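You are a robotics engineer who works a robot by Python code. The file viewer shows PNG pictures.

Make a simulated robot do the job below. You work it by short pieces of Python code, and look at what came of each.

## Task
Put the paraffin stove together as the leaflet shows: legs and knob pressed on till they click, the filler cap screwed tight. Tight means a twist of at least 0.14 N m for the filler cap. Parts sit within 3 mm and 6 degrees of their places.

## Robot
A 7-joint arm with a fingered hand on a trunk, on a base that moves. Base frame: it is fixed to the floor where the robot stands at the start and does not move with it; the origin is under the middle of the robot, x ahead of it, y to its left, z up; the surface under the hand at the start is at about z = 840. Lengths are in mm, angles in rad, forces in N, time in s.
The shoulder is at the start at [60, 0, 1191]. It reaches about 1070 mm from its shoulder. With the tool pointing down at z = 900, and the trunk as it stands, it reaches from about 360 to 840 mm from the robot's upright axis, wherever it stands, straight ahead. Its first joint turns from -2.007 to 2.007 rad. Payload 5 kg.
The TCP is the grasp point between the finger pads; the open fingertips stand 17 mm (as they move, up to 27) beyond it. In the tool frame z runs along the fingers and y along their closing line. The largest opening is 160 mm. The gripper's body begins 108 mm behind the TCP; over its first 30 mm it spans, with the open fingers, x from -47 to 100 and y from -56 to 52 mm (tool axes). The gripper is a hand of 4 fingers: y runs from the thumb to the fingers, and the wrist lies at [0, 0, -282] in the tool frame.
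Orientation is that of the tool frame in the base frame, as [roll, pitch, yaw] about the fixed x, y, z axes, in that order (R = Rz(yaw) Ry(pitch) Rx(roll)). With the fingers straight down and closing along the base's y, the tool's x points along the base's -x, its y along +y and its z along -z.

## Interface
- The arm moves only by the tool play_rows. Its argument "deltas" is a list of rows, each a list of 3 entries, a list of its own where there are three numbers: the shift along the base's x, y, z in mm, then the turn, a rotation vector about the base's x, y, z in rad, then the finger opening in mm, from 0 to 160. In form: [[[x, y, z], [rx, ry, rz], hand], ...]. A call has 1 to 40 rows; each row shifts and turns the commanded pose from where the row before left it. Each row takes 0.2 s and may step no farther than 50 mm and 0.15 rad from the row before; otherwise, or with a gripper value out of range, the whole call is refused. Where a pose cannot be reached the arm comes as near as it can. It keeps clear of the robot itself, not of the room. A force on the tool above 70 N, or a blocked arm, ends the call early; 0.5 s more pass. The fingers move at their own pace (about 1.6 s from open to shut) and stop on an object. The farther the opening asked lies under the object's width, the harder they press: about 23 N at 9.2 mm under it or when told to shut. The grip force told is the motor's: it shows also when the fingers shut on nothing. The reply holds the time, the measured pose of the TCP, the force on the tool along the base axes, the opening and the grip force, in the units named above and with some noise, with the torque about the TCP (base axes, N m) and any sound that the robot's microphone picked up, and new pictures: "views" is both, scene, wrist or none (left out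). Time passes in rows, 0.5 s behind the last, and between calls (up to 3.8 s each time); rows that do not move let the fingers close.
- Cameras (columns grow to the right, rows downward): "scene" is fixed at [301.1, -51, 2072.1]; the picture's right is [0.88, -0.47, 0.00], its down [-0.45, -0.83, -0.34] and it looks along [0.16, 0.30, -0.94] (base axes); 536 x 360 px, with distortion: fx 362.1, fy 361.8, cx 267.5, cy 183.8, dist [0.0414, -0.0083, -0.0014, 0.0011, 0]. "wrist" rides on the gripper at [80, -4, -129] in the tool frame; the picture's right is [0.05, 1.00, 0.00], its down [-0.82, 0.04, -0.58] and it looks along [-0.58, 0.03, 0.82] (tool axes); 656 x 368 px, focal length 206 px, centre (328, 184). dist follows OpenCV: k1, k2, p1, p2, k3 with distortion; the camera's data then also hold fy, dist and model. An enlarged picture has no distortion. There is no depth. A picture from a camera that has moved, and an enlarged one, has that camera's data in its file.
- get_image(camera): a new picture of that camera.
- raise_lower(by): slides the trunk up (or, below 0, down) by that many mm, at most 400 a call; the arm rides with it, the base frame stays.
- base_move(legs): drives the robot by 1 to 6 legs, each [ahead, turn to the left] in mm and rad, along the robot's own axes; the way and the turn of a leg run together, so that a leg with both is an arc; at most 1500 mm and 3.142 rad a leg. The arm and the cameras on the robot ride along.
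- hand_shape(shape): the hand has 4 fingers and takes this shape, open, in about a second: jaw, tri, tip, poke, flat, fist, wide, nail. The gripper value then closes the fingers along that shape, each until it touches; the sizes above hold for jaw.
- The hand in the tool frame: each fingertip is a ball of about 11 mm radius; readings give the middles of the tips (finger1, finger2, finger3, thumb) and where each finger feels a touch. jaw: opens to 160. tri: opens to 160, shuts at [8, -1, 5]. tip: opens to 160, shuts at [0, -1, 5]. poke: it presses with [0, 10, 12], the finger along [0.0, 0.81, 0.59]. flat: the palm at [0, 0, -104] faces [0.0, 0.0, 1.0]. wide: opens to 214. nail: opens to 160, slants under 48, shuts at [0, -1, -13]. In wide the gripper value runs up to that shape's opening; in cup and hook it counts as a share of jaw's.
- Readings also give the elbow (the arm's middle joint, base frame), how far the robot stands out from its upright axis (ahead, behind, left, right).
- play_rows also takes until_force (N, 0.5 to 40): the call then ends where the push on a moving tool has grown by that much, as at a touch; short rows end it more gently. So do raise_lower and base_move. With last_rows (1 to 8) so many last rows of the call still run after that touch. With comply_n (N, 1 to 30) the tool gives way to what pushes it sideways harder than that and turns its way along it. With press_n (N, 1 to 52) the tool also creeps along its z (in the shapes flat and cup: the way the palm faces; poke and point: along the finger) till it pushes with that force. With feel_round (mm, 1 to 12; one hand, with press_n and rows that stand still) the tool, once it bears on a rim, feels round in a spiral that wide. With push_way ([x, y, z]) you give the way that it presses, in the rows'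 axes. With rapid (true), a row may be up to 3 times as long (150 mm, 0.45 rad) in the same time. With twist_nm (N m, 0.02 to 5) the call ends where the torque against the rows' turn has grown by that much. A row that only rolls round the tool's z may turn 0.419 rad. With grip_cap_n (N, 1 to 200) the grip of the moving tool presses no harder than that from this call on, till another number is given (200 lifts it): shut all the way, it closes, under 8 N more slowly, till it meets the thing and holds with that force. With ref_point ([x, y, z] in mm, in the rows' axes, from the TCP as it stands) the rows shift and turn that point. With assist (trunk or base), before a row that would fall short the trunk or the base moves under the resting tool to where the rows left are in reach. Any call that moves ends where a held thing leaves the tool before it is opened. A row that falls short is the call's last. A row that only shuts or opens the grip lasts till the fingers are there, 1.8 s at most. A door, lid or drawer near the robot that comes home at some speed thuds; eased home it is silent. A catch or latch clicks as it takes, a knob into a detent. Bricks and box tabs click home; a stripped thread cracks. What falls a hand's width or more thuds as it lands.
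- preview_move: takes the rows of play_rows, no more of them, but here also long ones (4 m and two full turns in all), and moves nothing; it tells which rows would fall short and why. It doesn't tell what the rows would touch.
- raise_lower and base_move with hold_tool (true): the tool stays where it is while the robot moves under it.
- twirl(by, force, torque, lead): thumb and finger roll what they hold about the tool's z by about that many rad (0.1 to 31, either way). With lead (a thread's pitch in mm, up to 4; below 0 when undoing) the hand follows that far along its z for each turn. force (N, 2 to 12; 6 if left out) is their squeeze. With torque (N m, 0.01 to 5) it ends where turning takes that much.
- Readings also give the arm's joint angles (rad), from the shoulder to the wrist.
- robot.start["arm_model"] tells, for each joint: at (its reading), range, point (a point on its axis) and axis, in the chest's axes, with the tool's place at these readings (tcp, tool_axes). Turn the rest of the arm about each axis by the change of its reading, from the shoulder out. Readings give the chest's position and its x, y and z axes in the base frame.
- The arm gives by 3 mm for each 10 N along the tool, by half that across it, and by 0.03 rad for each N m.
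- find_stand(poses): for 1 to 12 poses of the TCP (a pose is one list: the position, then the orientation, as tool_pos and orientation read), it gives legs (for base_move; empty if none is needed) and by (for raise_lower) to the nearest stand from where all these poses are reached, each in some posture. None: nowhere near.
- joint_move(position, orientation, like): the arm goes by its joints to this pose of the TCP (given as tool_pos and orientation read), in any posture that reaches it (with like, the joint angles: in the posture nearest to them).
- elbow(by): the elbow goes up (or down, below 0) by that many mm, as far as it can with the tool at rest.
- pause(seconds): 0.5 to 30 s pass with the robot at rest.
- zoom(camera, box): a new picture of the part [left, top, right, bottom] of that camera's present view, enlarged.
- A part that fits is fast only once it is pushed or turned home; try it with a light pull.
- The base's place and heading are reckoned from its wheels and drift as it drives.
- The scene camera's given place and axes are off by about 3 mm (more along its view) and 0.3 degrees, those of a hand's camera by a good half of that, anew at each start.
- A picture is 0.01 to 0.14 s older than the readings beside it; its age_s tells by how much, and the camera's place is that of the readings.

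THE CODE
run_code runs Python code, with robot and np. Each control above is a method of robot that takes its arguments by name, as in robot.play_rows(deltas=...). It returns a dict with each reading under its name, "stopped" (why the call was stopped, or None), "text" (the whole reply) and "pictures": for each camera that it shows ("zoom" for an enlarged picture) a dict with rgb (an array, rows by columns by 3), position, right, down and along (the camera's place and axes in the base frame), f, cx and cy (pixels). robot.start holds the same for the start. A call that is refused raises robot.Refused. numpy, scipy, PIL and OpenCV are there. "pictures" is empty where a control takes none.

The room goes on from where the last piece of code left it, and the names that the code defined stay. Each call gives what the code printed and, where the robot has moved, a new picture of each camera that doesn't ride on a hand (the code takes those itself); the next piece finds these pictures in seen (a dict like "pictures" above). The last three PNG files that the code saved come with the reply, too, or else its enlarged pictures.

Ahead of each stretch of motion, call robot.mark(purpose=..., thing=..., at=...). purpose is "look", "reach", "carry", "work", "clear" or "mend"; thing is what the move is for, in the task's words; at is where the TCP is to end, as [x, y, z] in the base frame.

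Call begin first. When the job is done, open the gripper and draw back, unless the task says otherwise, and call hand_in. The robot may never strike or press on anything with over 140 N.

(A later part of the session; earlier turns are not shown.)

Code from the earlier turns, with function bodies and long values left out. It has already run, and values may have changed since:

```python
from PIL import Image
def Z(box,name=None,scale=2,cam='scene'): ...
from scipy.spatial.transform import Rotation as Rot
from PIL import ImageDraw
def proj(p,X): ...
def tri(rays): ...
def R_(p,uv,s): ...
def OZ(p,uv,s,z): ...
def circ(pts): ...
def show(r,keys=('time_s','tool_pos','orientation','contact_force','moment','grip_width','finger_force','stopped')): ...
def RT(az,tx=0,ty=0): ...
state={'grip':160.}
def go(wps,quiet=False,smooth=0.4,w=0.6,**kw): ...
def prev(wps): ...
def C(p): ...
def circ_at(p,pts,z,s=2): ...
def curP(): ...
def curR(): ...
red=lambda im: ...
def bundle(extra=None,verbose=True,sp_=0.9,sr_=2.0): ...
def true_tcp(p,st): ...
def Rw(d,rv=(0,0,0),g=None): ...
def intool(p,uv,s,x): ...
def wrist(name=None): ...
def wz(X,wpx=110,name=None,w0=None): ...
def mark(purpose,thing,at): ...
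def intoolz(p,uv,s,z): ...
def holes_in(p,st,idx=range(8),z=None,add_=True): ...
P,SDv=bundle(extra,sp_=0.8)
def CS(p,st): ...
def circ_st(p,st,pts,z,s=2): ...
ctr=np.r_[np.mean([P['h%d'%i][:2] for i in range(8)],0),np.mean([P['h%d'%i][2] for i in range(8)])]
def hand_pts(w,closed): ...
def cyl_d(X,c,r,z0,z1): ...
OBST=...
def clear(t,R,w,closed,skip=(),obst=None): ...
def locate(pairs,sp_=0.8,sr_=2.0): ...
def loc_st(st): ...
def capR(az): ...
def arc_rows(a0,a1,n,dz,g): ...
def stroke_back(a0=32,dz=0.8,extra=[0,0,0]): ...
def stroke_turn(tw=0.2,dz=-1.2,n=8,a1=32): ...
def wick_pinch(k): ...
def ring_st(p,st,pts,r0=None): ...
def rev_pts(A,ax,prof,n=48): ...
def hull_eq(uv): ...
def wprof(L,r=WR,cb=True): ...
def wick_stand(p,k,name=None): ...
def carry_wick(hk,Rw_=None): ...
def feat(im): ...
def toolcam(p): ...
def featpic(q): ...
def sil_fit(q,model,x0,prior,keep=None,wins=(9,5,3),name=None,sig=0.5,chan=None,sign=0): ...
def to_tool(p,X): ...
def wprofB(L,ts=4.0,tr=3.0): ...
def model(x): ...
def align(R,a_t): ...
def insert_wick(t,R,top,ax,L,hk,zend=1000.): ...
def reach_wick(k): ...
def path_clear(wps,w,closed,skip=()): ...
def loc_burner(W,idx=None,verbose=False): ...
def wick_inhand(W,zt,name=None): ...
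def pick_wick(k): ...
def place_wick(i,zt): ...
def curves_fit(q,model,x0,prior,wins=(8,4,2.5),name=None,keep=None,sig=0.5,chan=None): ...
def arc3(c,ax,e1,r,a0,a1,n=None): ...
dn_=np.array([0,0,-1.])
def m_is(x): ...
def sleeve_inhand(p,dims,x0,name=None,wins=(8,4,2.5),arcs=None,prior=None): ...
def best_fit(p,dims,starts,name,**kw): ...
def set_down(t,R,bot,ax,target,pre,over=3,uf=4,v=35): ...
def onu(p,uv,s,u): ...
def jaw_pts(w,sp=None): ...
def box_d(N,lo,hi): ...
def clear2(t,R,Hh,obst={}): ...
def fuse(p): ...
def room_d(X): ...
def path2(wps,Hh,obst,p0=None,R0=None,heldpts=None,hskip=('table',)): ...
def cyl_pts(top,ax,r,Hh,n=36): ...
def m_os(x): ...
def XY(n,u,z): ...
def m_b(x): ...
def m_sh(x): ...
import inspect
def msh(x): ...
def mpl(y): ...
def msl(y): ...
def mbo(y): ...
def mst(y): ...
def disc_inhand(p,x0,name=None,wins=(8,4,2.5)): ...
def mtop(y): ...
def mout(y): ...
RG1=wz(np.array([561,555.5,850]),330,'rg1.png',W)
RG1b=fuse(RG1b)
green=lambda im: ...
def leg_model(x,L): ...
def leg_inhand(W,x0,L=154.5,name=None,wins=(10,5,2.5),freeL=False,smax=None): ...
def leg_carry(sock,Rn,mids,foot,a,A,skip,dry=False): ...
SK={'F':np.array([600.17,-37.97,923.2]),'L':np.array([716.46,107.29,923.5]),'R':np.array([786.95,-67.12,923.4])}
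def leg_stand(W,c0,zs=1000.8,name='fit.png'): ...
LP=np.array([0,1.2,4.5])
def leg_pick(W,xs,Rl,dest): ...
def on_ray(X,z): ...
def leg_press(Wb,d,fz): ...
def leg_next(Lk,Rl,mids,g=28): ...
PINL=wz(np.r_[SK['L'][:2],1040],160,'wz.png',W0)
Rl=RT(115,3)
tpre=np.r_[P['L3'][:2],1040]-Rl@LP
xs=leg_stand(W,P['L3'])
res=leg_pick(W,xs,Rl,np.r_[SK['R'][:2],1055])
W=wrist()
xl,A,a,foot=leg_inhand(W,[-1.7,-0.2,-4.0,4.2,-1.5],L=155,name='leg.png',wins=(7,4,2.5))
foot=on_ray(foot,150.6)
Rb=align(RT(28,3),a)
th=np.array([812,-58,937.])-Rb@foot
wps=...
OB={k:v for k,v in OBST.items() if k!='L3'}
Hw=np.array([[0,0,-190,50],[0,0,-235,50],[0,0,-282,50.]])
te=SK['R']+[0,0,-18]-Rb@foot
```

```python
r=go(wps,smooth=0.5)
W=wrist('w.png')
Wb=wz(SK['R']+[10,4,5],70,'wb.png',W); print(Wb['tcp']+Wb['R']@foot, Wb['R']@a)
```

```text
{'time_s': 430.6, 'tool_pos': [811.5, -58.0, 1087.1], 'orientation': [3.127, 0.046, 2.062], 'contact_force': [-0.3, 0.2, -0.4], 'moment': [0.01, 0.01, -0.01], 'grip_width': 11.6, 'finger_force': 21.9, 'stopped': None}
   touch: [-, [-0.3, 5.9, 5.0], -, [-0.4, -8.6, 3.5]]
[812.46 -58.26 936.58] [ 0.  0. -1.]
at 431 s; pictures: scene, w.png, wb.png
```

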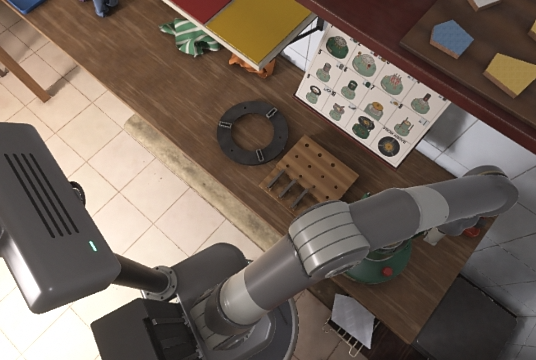

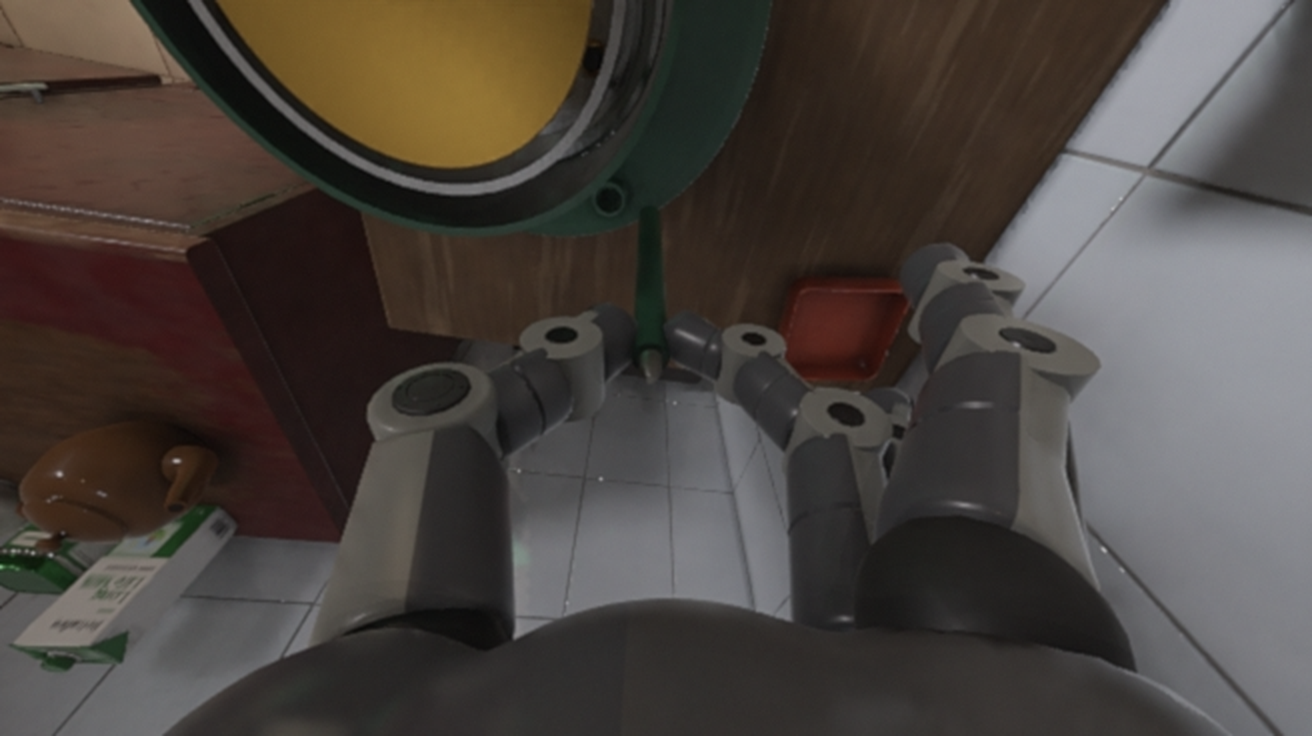

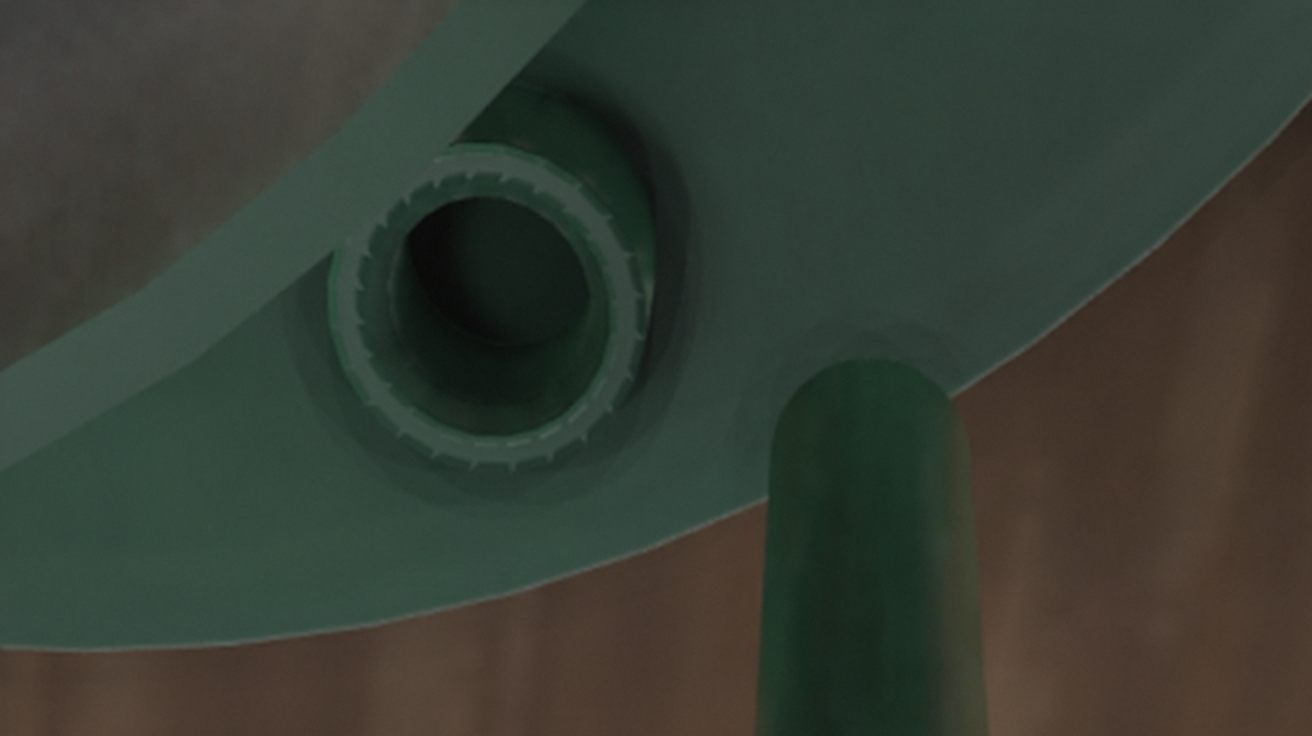

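```python
sc=circ_at(Wb,[(357,300),(615,305),(485,173),(485,437),(393,212),(578,212),(395,398),(578,398)],923.4); so=circ_at(Wb,[(329,300),(646,305),(485,143),(490,472),(600,195),(600,422),(375,415)],922.5)
fz=(Wb['tcp']+Wb['R']@foot)[2]
ft=circ_at(Wb,[(870,358),(771,450),(970,450),(803,383),(938,383),(780,415),(961,415)],fz)
print(sc,so,ft,fz)
def rimfit(W,name=None,rr=(50,),zz_=1068.):
    p=wz(np.r_[ctr[:2]+[35,-30],1066],260,None,W); e=np.array([np.cos(np.radians(-38)),np.sin(np.radians(-38)),0])
    m=lambda y:[arc3(np.r_[y[:2],1068.0],dn_,e,49.7,-55,55),arc3(np.r_[y[:2],1064.8],dn_,e,58.8,-50,50)]
    y,med,n=curves_fit(C(p),m,ctr[:2],lambda y:np.zeros(1),wins=(6,3,2),name=name); print(' rim',y,med,n); return y,p
y0,p0_=rimfit(W,'fit.png')
d=(sc[0]+so[0])/2-ft[0]; print(d)
t=Wb['tcp'].copy(); state['pose']=(t,Wb['R']); foot_t=Wb['R'].T@(np.r_[ft[0],fz]-t); sock_rel=(sc[0]+so[0])/2-y0
r=go([(t+[d[0],d[1],-6],None,None,50)],smooth=0.3)
W=wrist('w.png'); y1,p1_=rimfit(W,'fit2.png')
fp=p1_['tcp']+p1_['R']@foot_t; print('foot',fp,'socket',y1+sock_rel)
```

```text
(array([784.85, -67.13]), np.float64(9.249171456486593), np.float64(0.20505450960041435)) (array([785.03, -67.49]), np.float64(11.445708337034937), np.float64(0.15686854454727536)) (array([812.05, -58.59]), np.float64(7.070533489847525), np.float64(0.03200690205786156)) 936.5763125193321
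 rim [701.9   -0.21] 0.43 60
[-27.11  -8.72]
{'time_s': 431.8, 'tool_pos': [782.0, -67.1, 1082.3], 'orientation': [3.127, 0.045, 2.061], 'contact_force': [-0.4, 0.1, -0.2], 'moment': [-0.02, 0.01, 0.02], 'grip_width': 11.6, 'finger_force': 21.8, 'stopped': None}
   touch: [-, [-1.6, 6.2, 5.5], -, [-0.4, -8.4, 3.3]]
 rim [702.36  -0.53] 0.37 68
foot [783.18 -67.81 931.74] socket [785.4  -67.63]
at 432 s; pictures: scene, fit.png, w.png, fit2.png
```

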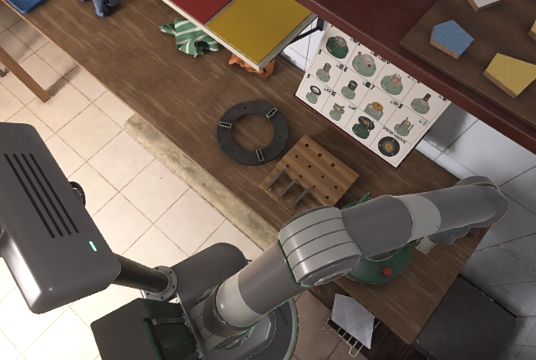

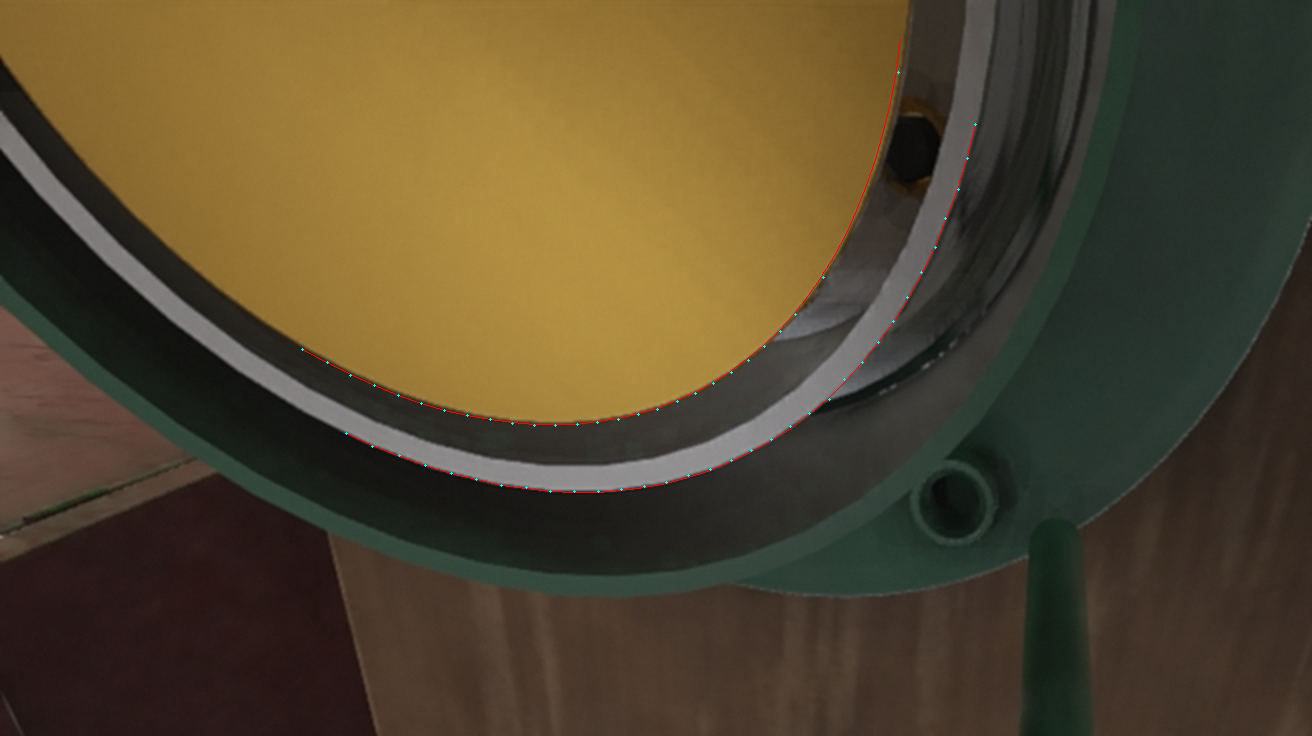

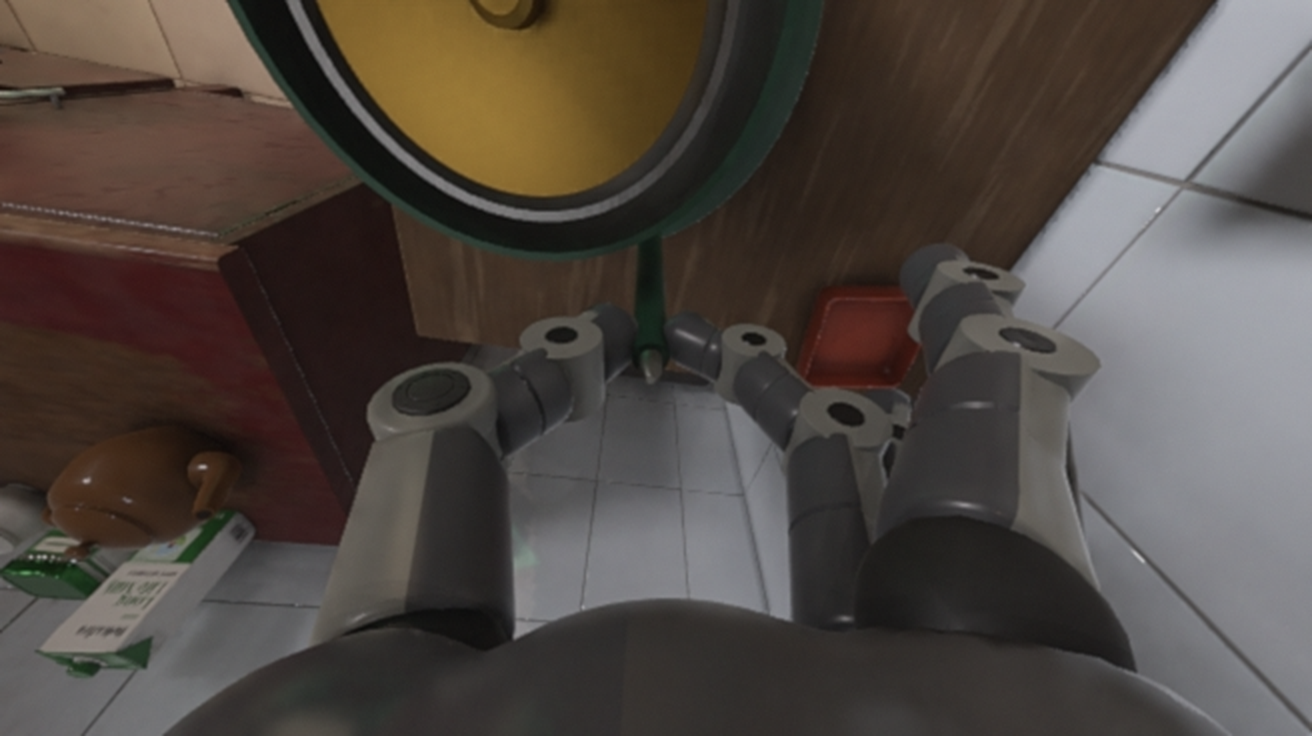

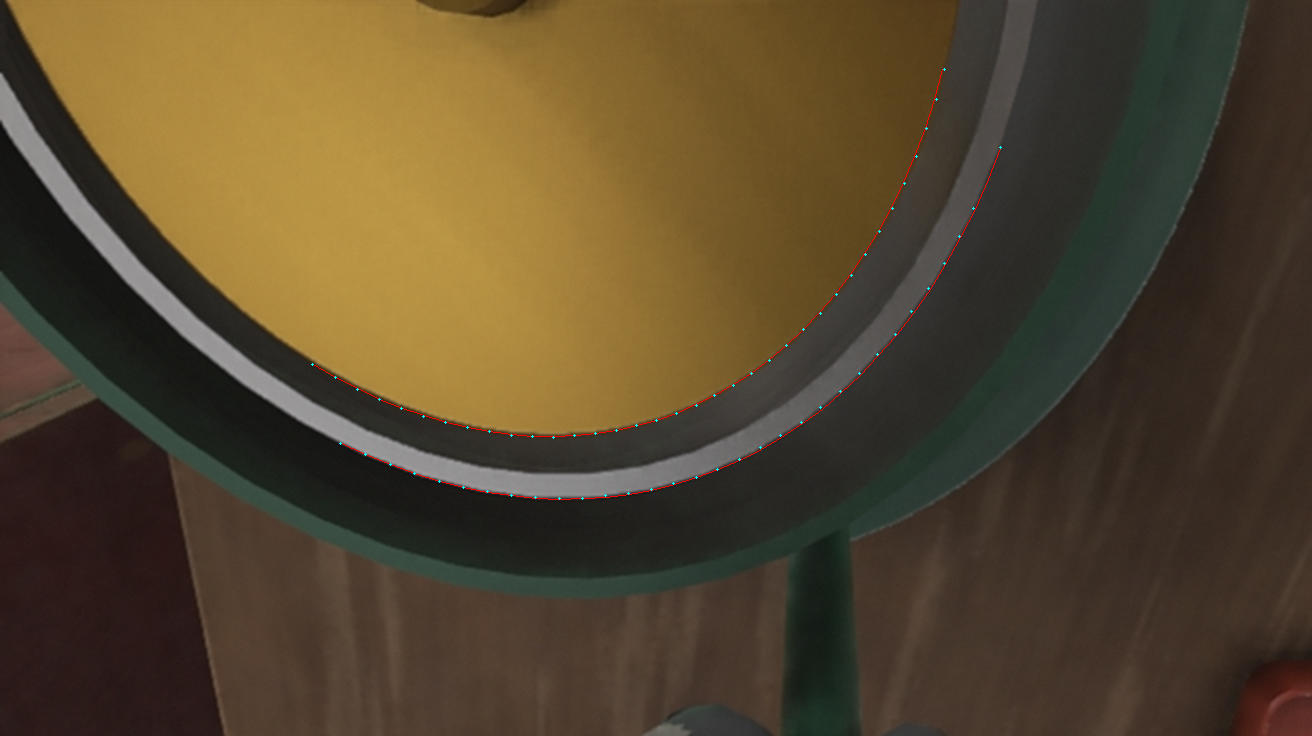

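```python
ok=leg_press(p1_,(1.8,0.2),fp[2]); print(ok)
W=wrist('w.png')
```

```text
{'time_s': 435.1, 'tool_pos': [784.7, -67.8, 1053.4], 'orientation': [3.128, 0.044, 2.063], 'contact_force': [-2.6, 0.6, 2.2], 'moment': [0.03, 0.0, 0.01], 'grip_width': 11.9, 'finger_force': 21.6, 'stopped': "stopped in row 13: the force on the tool changed by as much as was asked; the commanded pose now lies on the row's line, as far along as the tool got"}
   touch: [-, [-1.2, 5.5, 4.3], -, [-0.1, -8.0, 3.2]] | heard: snap | stopped in row 13: the force on the tool changed by as much as was asked; the commanded pose now lies on the row's line, as far along as the tool got
foot z 902.6737136035056
{'time_s': 436.9, 'tool_pos': [784.5, -67.6, 1053.8], 'orientation': [3.126, 0.045, 2.065], 'contact_force': [-0.7, -0.7, -2.5], 'moment': [0.03, -0.04, -0.02], 'grip_width': 11.1, 'finger_force': 21.7, 'stopped': "stopped in row 6: the force on the tool changed by as much as was asked; the commanded pose now lies on the row's line, as far along as the tool got"}
   touch: [-, [-0.8, 5.7, 4.2], -, [0.0, -7.7, 2.9]] | stopped in row 6: the force on the tool changed by as much as was asked; the commanded pose now lies on the row's line, as far along as the tool got
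foot z after pull 903.0737136035054
True
at 437 s; pictures: scene, w.png
```

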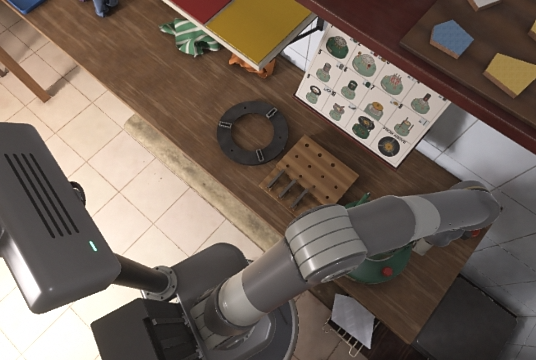

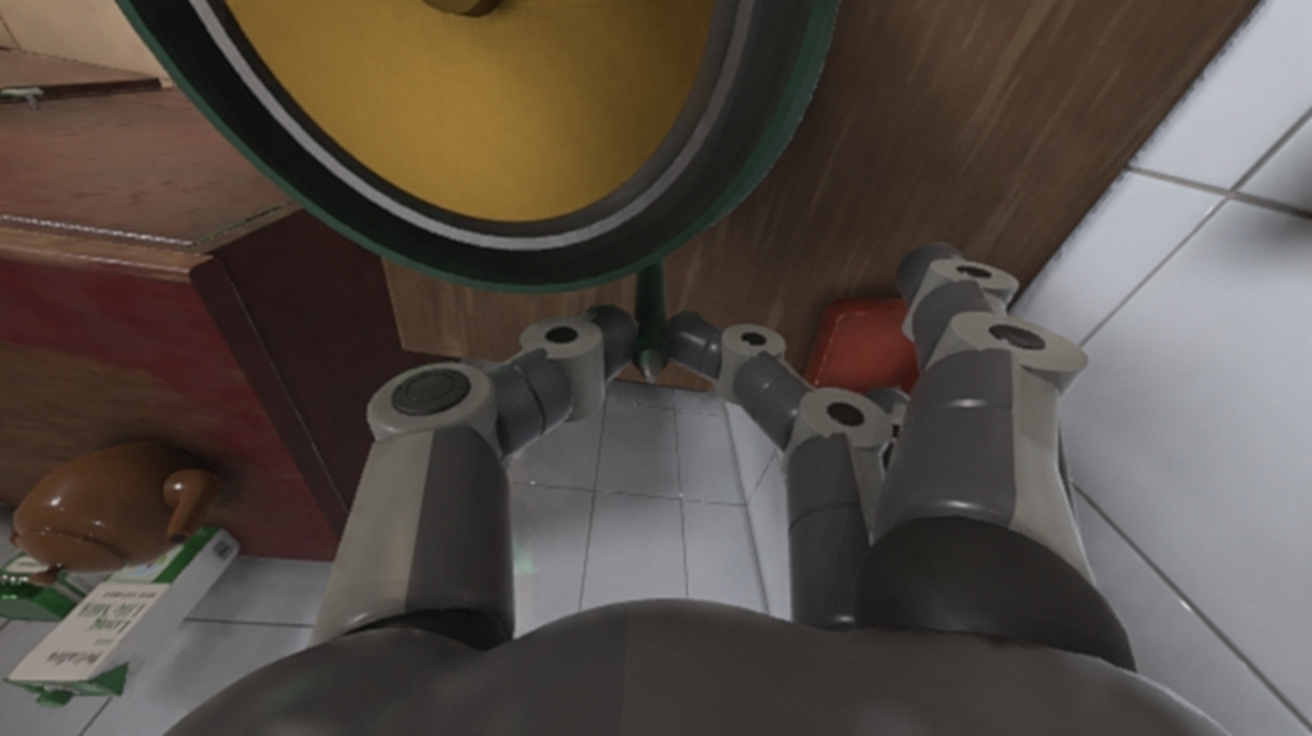

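```python
SR=Z([198,95,306,168],'sr.png',2)
SB=Z([238,140,283,170],'sb.png',2)
SB2=Z([204,110,249,140],'sb2.png',2)
```

```text
at 437 s; pictures: sr.png, sb.png, sb2.png
```

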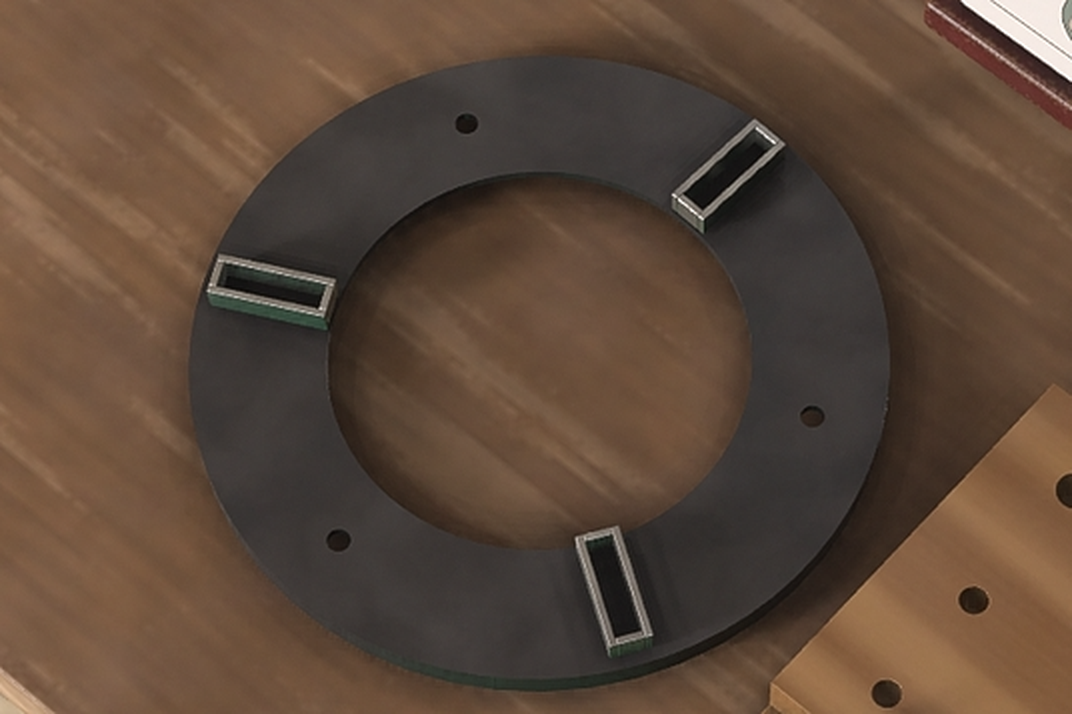

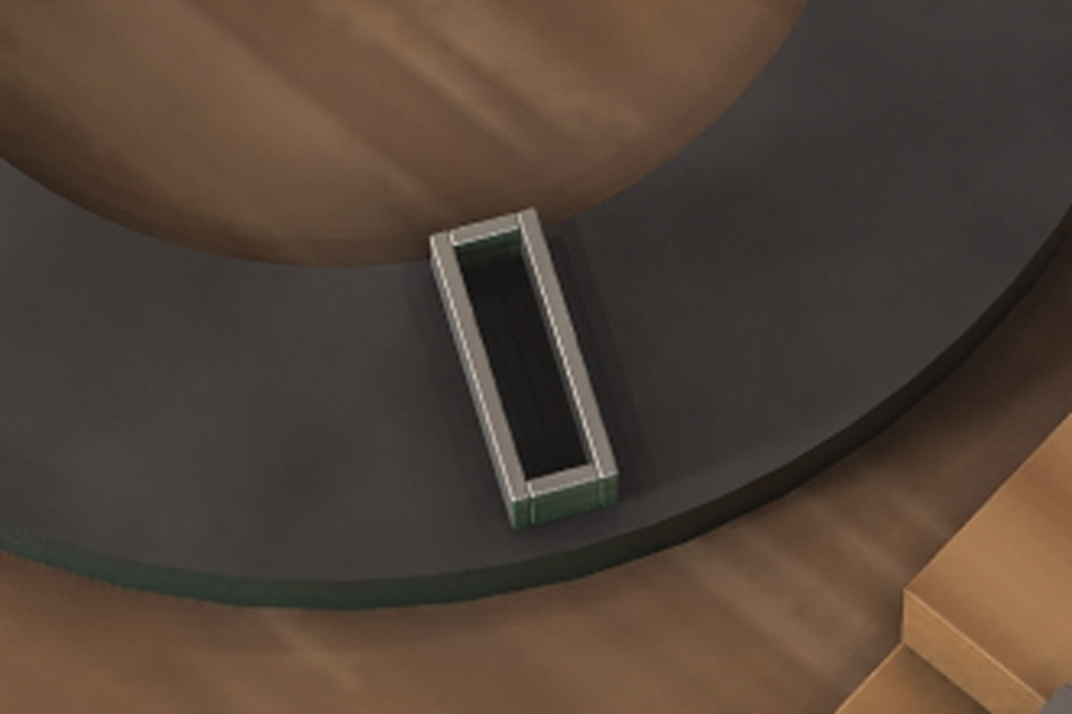

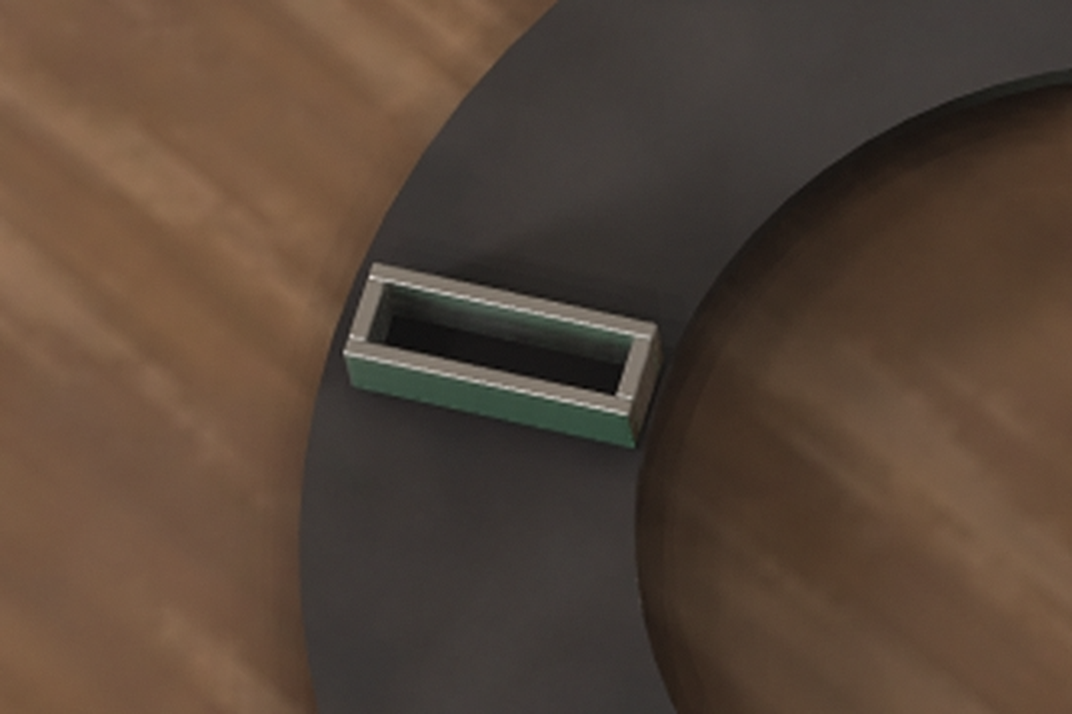

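```python
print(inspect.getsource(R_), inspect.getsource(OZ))
def T2(*obs): 
    return tri([R_(C(p),uv,2) for p,uv in obs])
cs={'oL':((565,195),(619,474)),'oR':((711,129),(511,501)),'iR':((731,537),(429,237)),'iL':((594,593),(535,208)),'oLb':((523,195),(618,500))}
K={}
for k,(a_,b_) in cs.items():
    K[k],e=T2((RG1b,a_),(SB,b_)); print(k,K[k],e)
print('len',np.linalg.norm(K['oL']-K['iL']),np.linalg.norm(K['oR']-K['iR']),'wid',np.linalg.norm(K['oL']-K['oR']),np.linalg.norm(K['iL']-K['iR']))
Hs=[]
for a_,b_ in (((400,334),(812,416)),((935,125),(339,540)),((673,569),(466,123))):
    X,e=T2((RG1,a_),(SR,b_)); Hs.append(X); print('hole',X,e)
Hs=np.array(Hs); c_,r_,_=circ(Hs); print(c_,r_,np.degrees(np.arctan2(Hs[:,1]-c_[1],Hs[:,0]-c_[0])))
zt=Hs[:,2].mean()
print('outer top',circ_at(SR,[(189,375),(540,56),(890,370),(520,678),(270,160),(800,150),(260,560),(790,585)],zt))
print('inner top',circ_at(SR,[(328,370),(540,171),(752,365),(530,549),(400,215),(380,490),(700,480)],zt))
# skirt height, box height, plate thickness from the fixed camera
def vh(p,top,bot,z):
    X=OZ(C(p),top,2,z); zs=np.arange(z-25,z+25,0.05); uv=proj(C(p),np.c_[np.tile(X[:2],(len(zs),1)),zs])*2+0.5
    return z-zs[np.argmin(np.linalg.norm(uv-np.array(bot),axis=1))]
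print('skirt',vh(SB,(330,579),(331,609),zt),'box',vh(SB2,(344,351),(351,386),zt+10),vh(SB2,(628,414),(634,447),zt+10),'plate',vh(SB2,(1040,73),(1041,87),zt))
for k,uv in {'in1':(590,208),'in2':(685,168),'in3':(703,527),'in4':(618,562)}.items(): K[k]=OZ(C(RG1b),uv,2,K['oL'][2])
print('slot',np.linalg.norm(K['in1']-K['in2']),np.linalg.norm(K['in3']-K['in4']),np.linalg.norm(K['in1']-K['in4']),np.linalg.norm(K['in2']-K['in3']))
print([round(float(np.linalg.norm(K[k][:2]-c_)),1) for k in K])
```

```text
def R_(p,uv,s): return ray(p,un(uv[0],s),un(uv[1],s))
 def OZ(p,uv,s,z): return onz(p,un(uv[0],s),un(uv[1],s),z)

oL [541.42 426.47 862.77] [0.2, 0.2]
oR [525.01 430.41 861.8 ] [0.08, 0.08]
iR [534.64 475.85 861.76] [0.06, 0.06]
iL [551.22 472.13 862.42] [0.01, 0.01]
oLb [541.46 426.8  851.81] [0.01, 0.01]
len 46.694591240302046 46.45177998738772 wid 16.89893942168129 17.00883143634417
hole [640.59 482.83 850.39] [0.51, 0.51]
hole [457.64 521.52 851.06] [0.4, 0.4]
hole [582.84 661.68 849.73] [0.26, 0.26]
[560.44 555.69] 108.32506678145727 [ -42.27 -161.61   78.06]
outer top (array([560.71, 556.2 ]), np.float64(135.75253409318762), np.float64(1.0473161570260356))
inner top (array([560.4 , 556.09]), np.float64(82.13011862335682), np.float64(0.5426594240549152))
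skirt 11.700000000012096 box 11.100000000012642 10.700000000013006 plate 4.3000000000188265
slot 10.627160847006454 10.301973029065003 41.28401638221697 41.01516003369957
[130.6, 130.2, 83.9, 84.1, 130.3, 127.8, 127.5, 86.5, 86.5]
at 437 s; pictures: none, as the robot has not moved
```

```python
OBST.pop('L3',None); OBST['legR']=(np.array([786.0,-67.3]),7.2,920,1074)
W0=leg_next(None,None,None,g=24)
PINR=wz(np.r_[SK['R'][:2],1050],160,'wz.png',W0)
RC=np.array([560.5,555.8,851.3]); AZR=138.1; er=np.array([np.cos(np.radians(AZR)),np.sin(np.radians(AZR)),0])
Rr=RT(AZR,0,2.5); tgr=np.r_[(RC+er*108.8)[:2],862.5]
mark('reach','top ring',tgr)
r=robot.hand_shape(shape='jaw'); last=r; state['pose']=None; state['grip']=160; show(r); print(r['fingertips'])
wps=[(np.array([735,20,1125.]),RT(50,2),110,170),(np.array([620,250,1095.]),RT(100,0),80,200),(tgr+[15,-45,95],RT(134,0,2),80,210),(tgr+[0,0,55],Rr,80,120)]
OB=dict(OBST); OB['ring']=(RC[:2],137,841,863)
print(path2(wps,jaw_pts(160)[:-1],OB)); prev(wps+[(tgr,Rr,80,50)])
```

```text
{'time_s': 440.5, 'tool_pos': [782.4, -67.3, 1100.4], 'orientation': [3.13, 0.048, 2.066], 'contact_force': [-0.7, 0.4, -0.1], 'moment': [0.01, 0.03, -0.01], 'grip_width': 159.5, 'finger_force': 0.0, 'stopped': None}
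[[30.1, 91.8, 6.2], [0.5, 86.3, 7.6], [-30.1, 90.9, 7.1], [-0.4, -88.6, 5.6]]
[(25.7, 'shield', [671.0, 148.0, 1108.0]), (26.9, 'spr', [679.0, 132.0, 1110.0]), (27.0, 'outer', [679.0, 132.0, 1110.0]), (29.9, 'sprk', [702.0, 86.0, 1116.0]), (32.9, 'inner', [695.0, 100.0, 1115.0])]
every row is in reach
fingertips at the last pose, as now bent (base frame): [[391.0, 667.0, 854.0], [415.0, 685.0, 852.0], [431.0, 711.0, 854.0], [545.0, 568.0, 862.0]]
at 440 s; pictures: scene, wz.png
```

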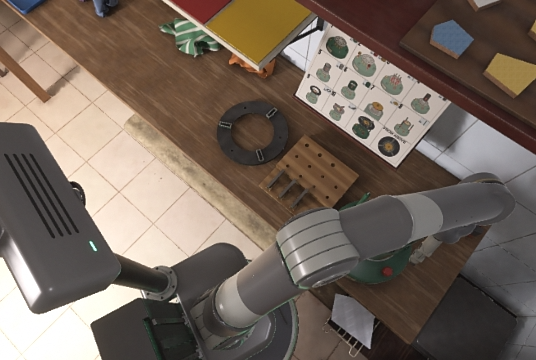

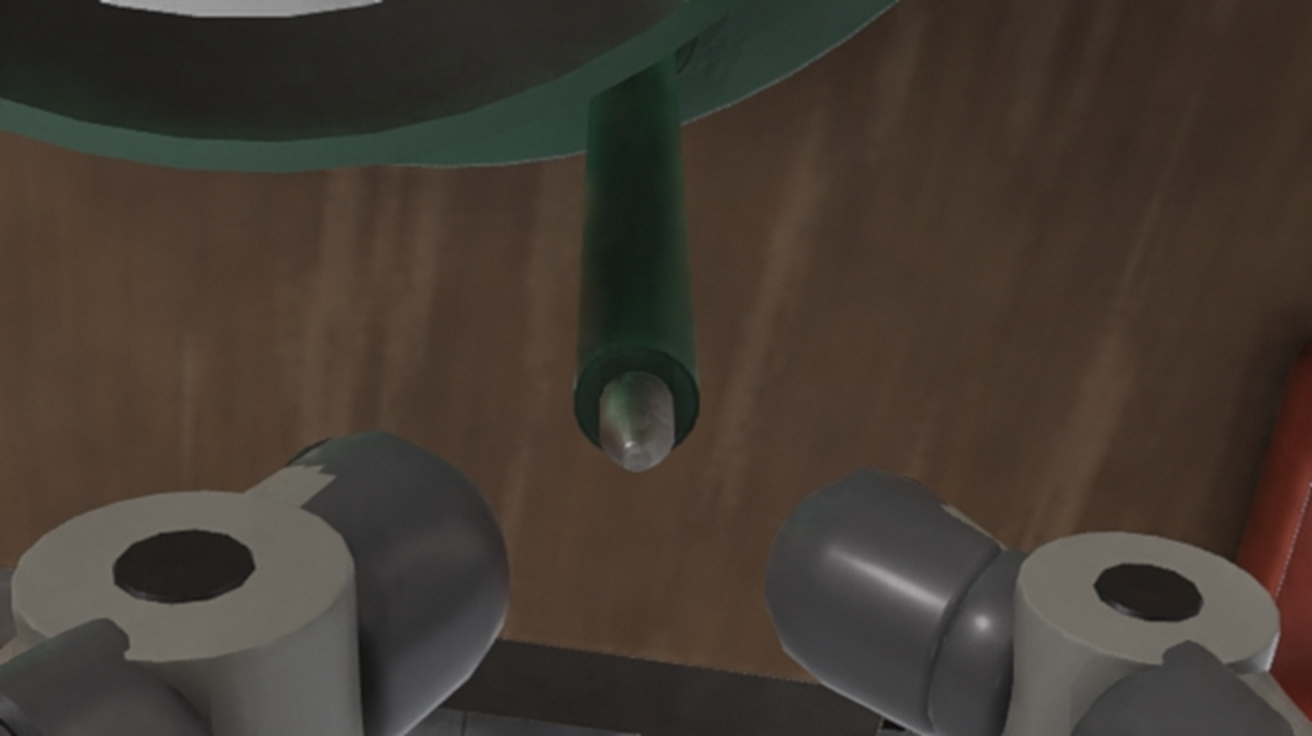

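```python
print('pin R',OZ(C(PINR),(636,457),2,1072.5),circ_at(PINR,[(573,402),(699,403),(636,346),(590,363),(682,363),(580,427),(692,428)],1059.5))
r=go(wps,smooth=0.6); print(r['fingertips'])
W=wrist('w.png'); Wz=wz(RC+er*107+[0,0,8],200,'wz.png',W)
SS=Z([320,185,440,290],'ss.png',2)
```

```text
pin R [ 784.24  -67.39 1072.5 ] (array([784.62, -67.9 ]), np.float64(6.940730383424957), np.float64(0.03392834581394894))
{'time_s': 446.2, 'tool_pos': [480.3, 628.6, 919.5], 'orientation': [-3.098, -0.007, -2.301], 'contact_force': [0.9, 0.0, 0.3], 'moment': [0.03, 0.02, 0.01], 'grip_width': 80.2, 'finger_force': 0.0, 'stopped': None}
[[30.2, 50.1, 6.0], [-0.2, 50.4, 5.9], [-29.7, 50.0, 6.1], [0.0, -53.7, 4.8]]
at 446 s; pictures: scene, w.png, wz.png, ss.png
```

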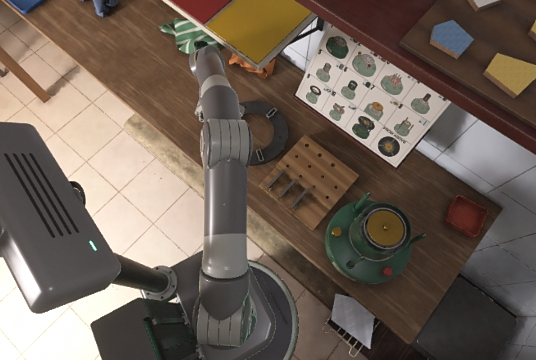

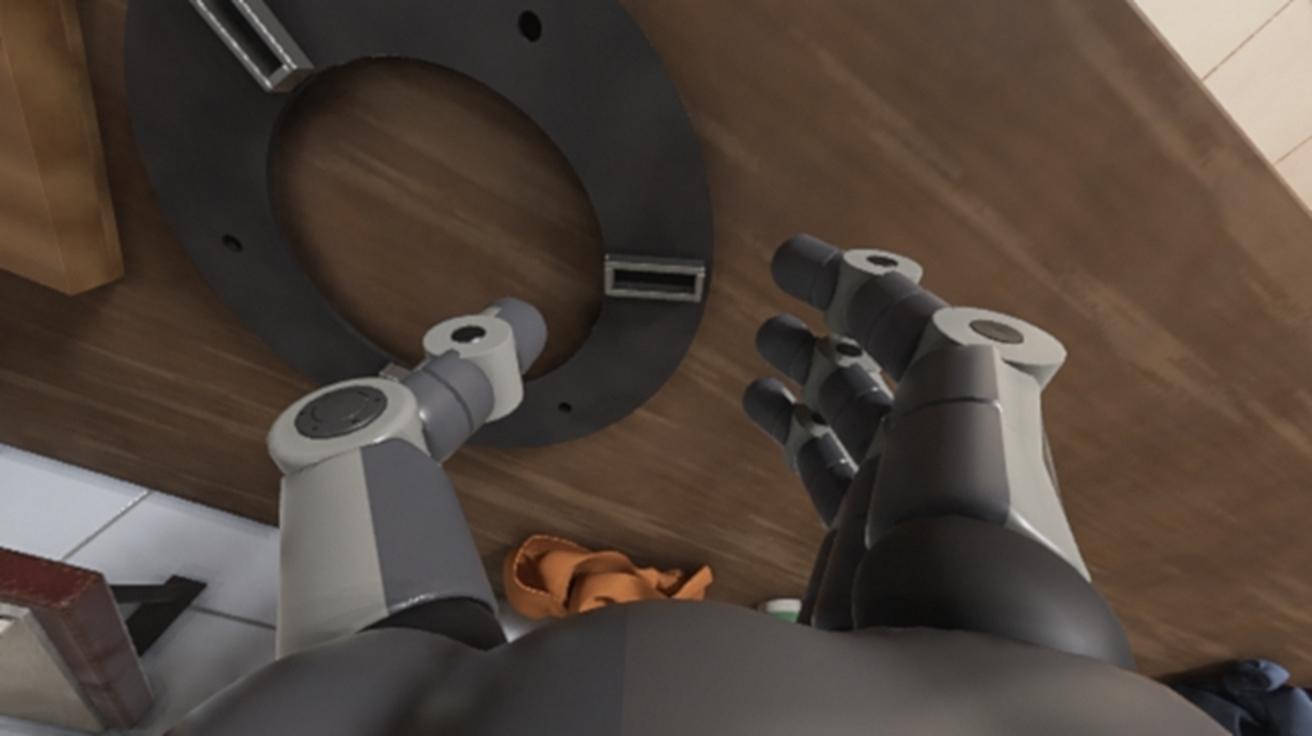

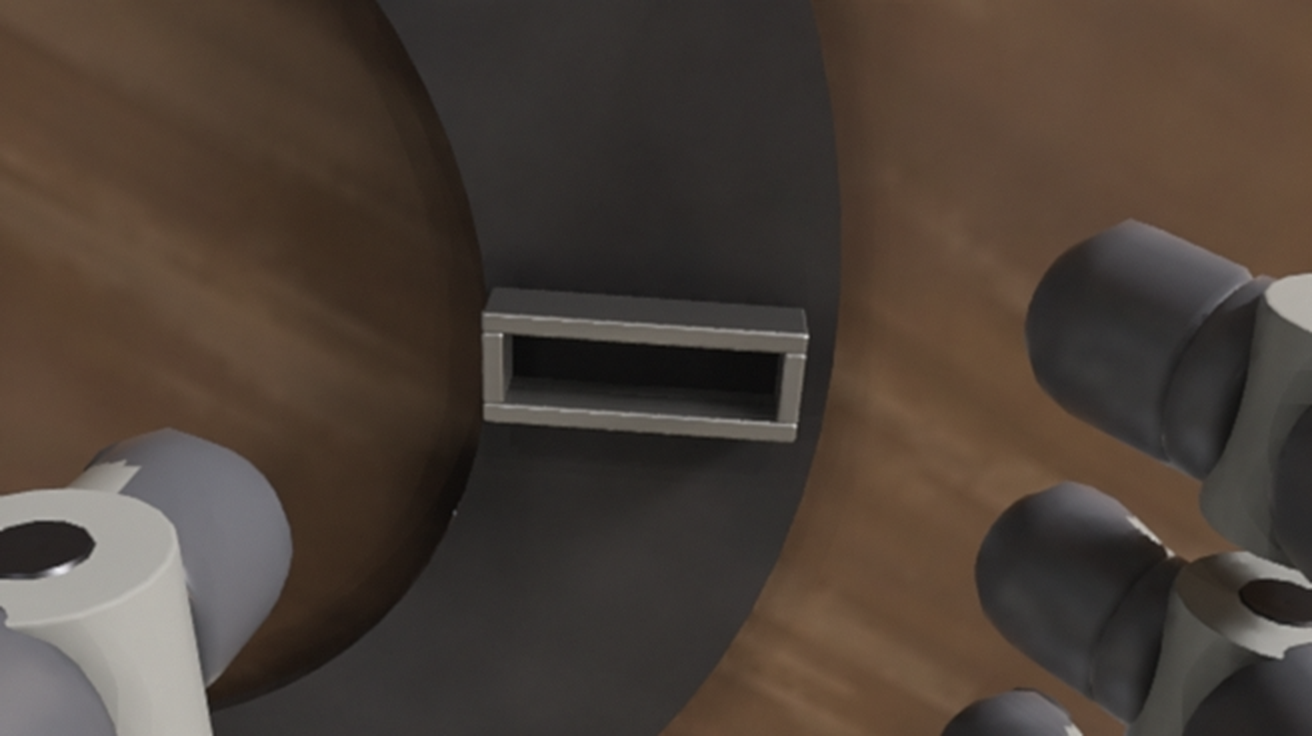

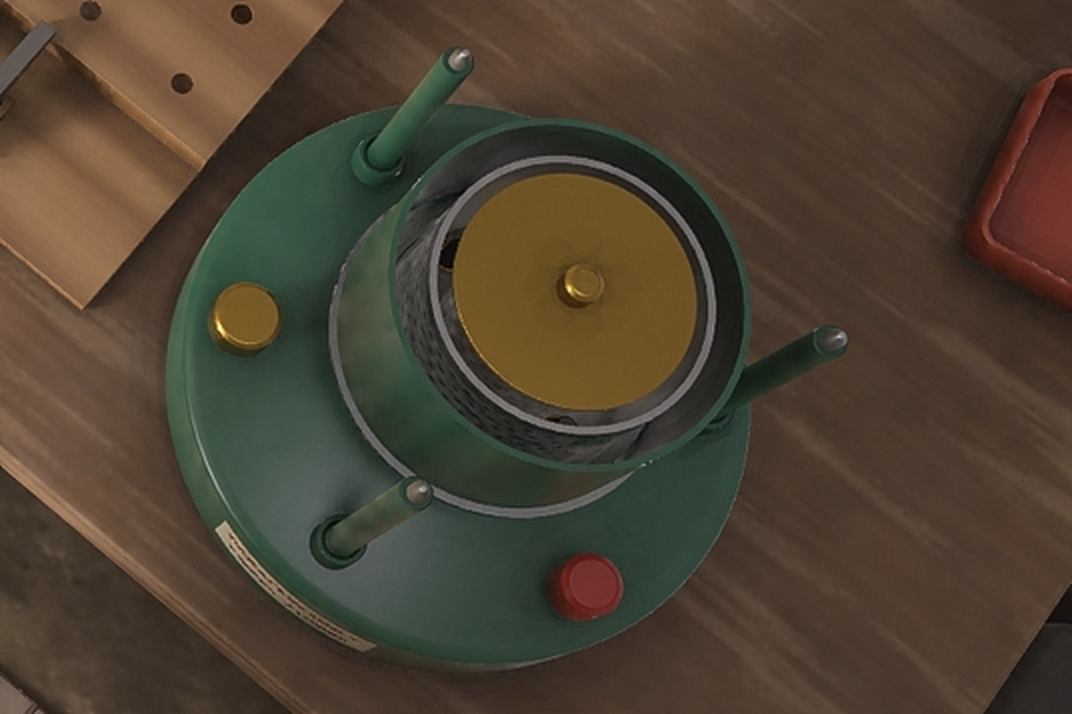

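```python
pins0={'L':(717.9,107.8),'F':(599.8,-37.7),'R':(784.6,-67.6)}
tiles=[];PZ={}
for k,c in list(pins0.items())+[('K',tuple(ctr[:2]))]:
    u,v=proj(C(seen['scene']),np.r_[c,1070 if k!='K' else 1080])[0]; p=Z([float(u-9),float(v-6),float(u+9),float(v+6)]); PZ[k]=p; tiles.append(p['rgb'])
Image.fromarray(np.vstack([np.hstack(tiles[:2]),np.hstack(tiles[2:])])).save('pins.png'); print(tiles[0].shape)
def ring_geo(c,Rm):
    """c: centre of the plate's top; Rm columns: toward the held box, sideways, up"""
    e1,e2,e3=Rm.T; G={}
    G['holes']=[c+108*(np.cos(a)*e1+np.sin(a)*e2) for a in np.radians([60,180,-60])]
    def box(a,w=8.5,r0=83.6,r1=130.1,h=11):
        d=np.cos(a)*e1+np.sin(a)*e2; s=np.cross(e3,d); return [c+e3*h+d*r+s*t for r,t in ((r0,-w),(r1,-w),(r1,w),(r0,w))]
    G['box']=box; return G
def seg(a,b,n=10,m=0.08): return a+np.outer(np.linspace(m,1-m,n),b-a)
def ring_pose(x,R0): return x[:3],R0@Rot.from_rotvec(x[3:6]/100).as_matrix()
def ring_curves(c,Rm,inner=((-170,-10),),outer=((10,55),(-70,-12),(-200,-150)),holes=(0,1,2),boxes=(0,)):
    e1,e2,e3=Rm.T; G=ring_geo(c,Rm); out=[]
    for a0,a1 in inner: out.append(arc3(c,e3,e1,82,a0,a1))
    for a0,a1 in outer: out.append(arc3(c,e3,e1,136,a0,a1))
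    for i in holes: out.append(arc3(G['holes'][i],e3,e1,4.5,0,345,24))
    for b in boxes:
        B=G['box'](np.radians(b)); out+=[seg(B[i],B[(i+1)%4],14 if i%2==0 else 6) for i in range(4)]
    return out
Rm0=np.c_[er,np.cross([0,0,1.],er),[0,0,1.]]
q=C(W); I=Image.fromarray(q['rgb']).resize((1312,736),Image.LANCZOS); D=ImageDraw.Draw(I)
for cv in ring_curves(RC,Rm0,inner=((0,360),),outer=((0,360),),boxes=(0,120,240)): D.line([tuple(v*2+.5) for v in proj(q,cv)],fill=(255,0,0))
for a_ in range(0,360,30):
    for rr in (82,136): D.text(tuple(proj(q,arc3(RC,np.array([0,0,1.]),er,rr,a_,a_,8))[0]*2),str(a_),fill=(255,255,0))
I.save('ov.png')
B=[OZ(C(Wz),uv,2,862.3) for uv in ((483,313),(808,335),(796,440),(484,421))]; B=np.array(B); print(B, B.mean(0), RC+er*106.85, np.degrees(np.arctan2(*((B[1]+B[2]-B[0]-B[3])[[1,0]]))))
```

```text
(357, 536, 3)
[[494.48 604.39 862.3 ]
 [459.53 635.79 862.3 ]
 [470.47 648.24 862.3 ]
 [505.91 616.9  862.3 ]] [482.6  626.33 862.3 ] [480.97 627.16 851.3 ] 138.29161259174396
at 446 s; pictures: pins.png, ov.png
```

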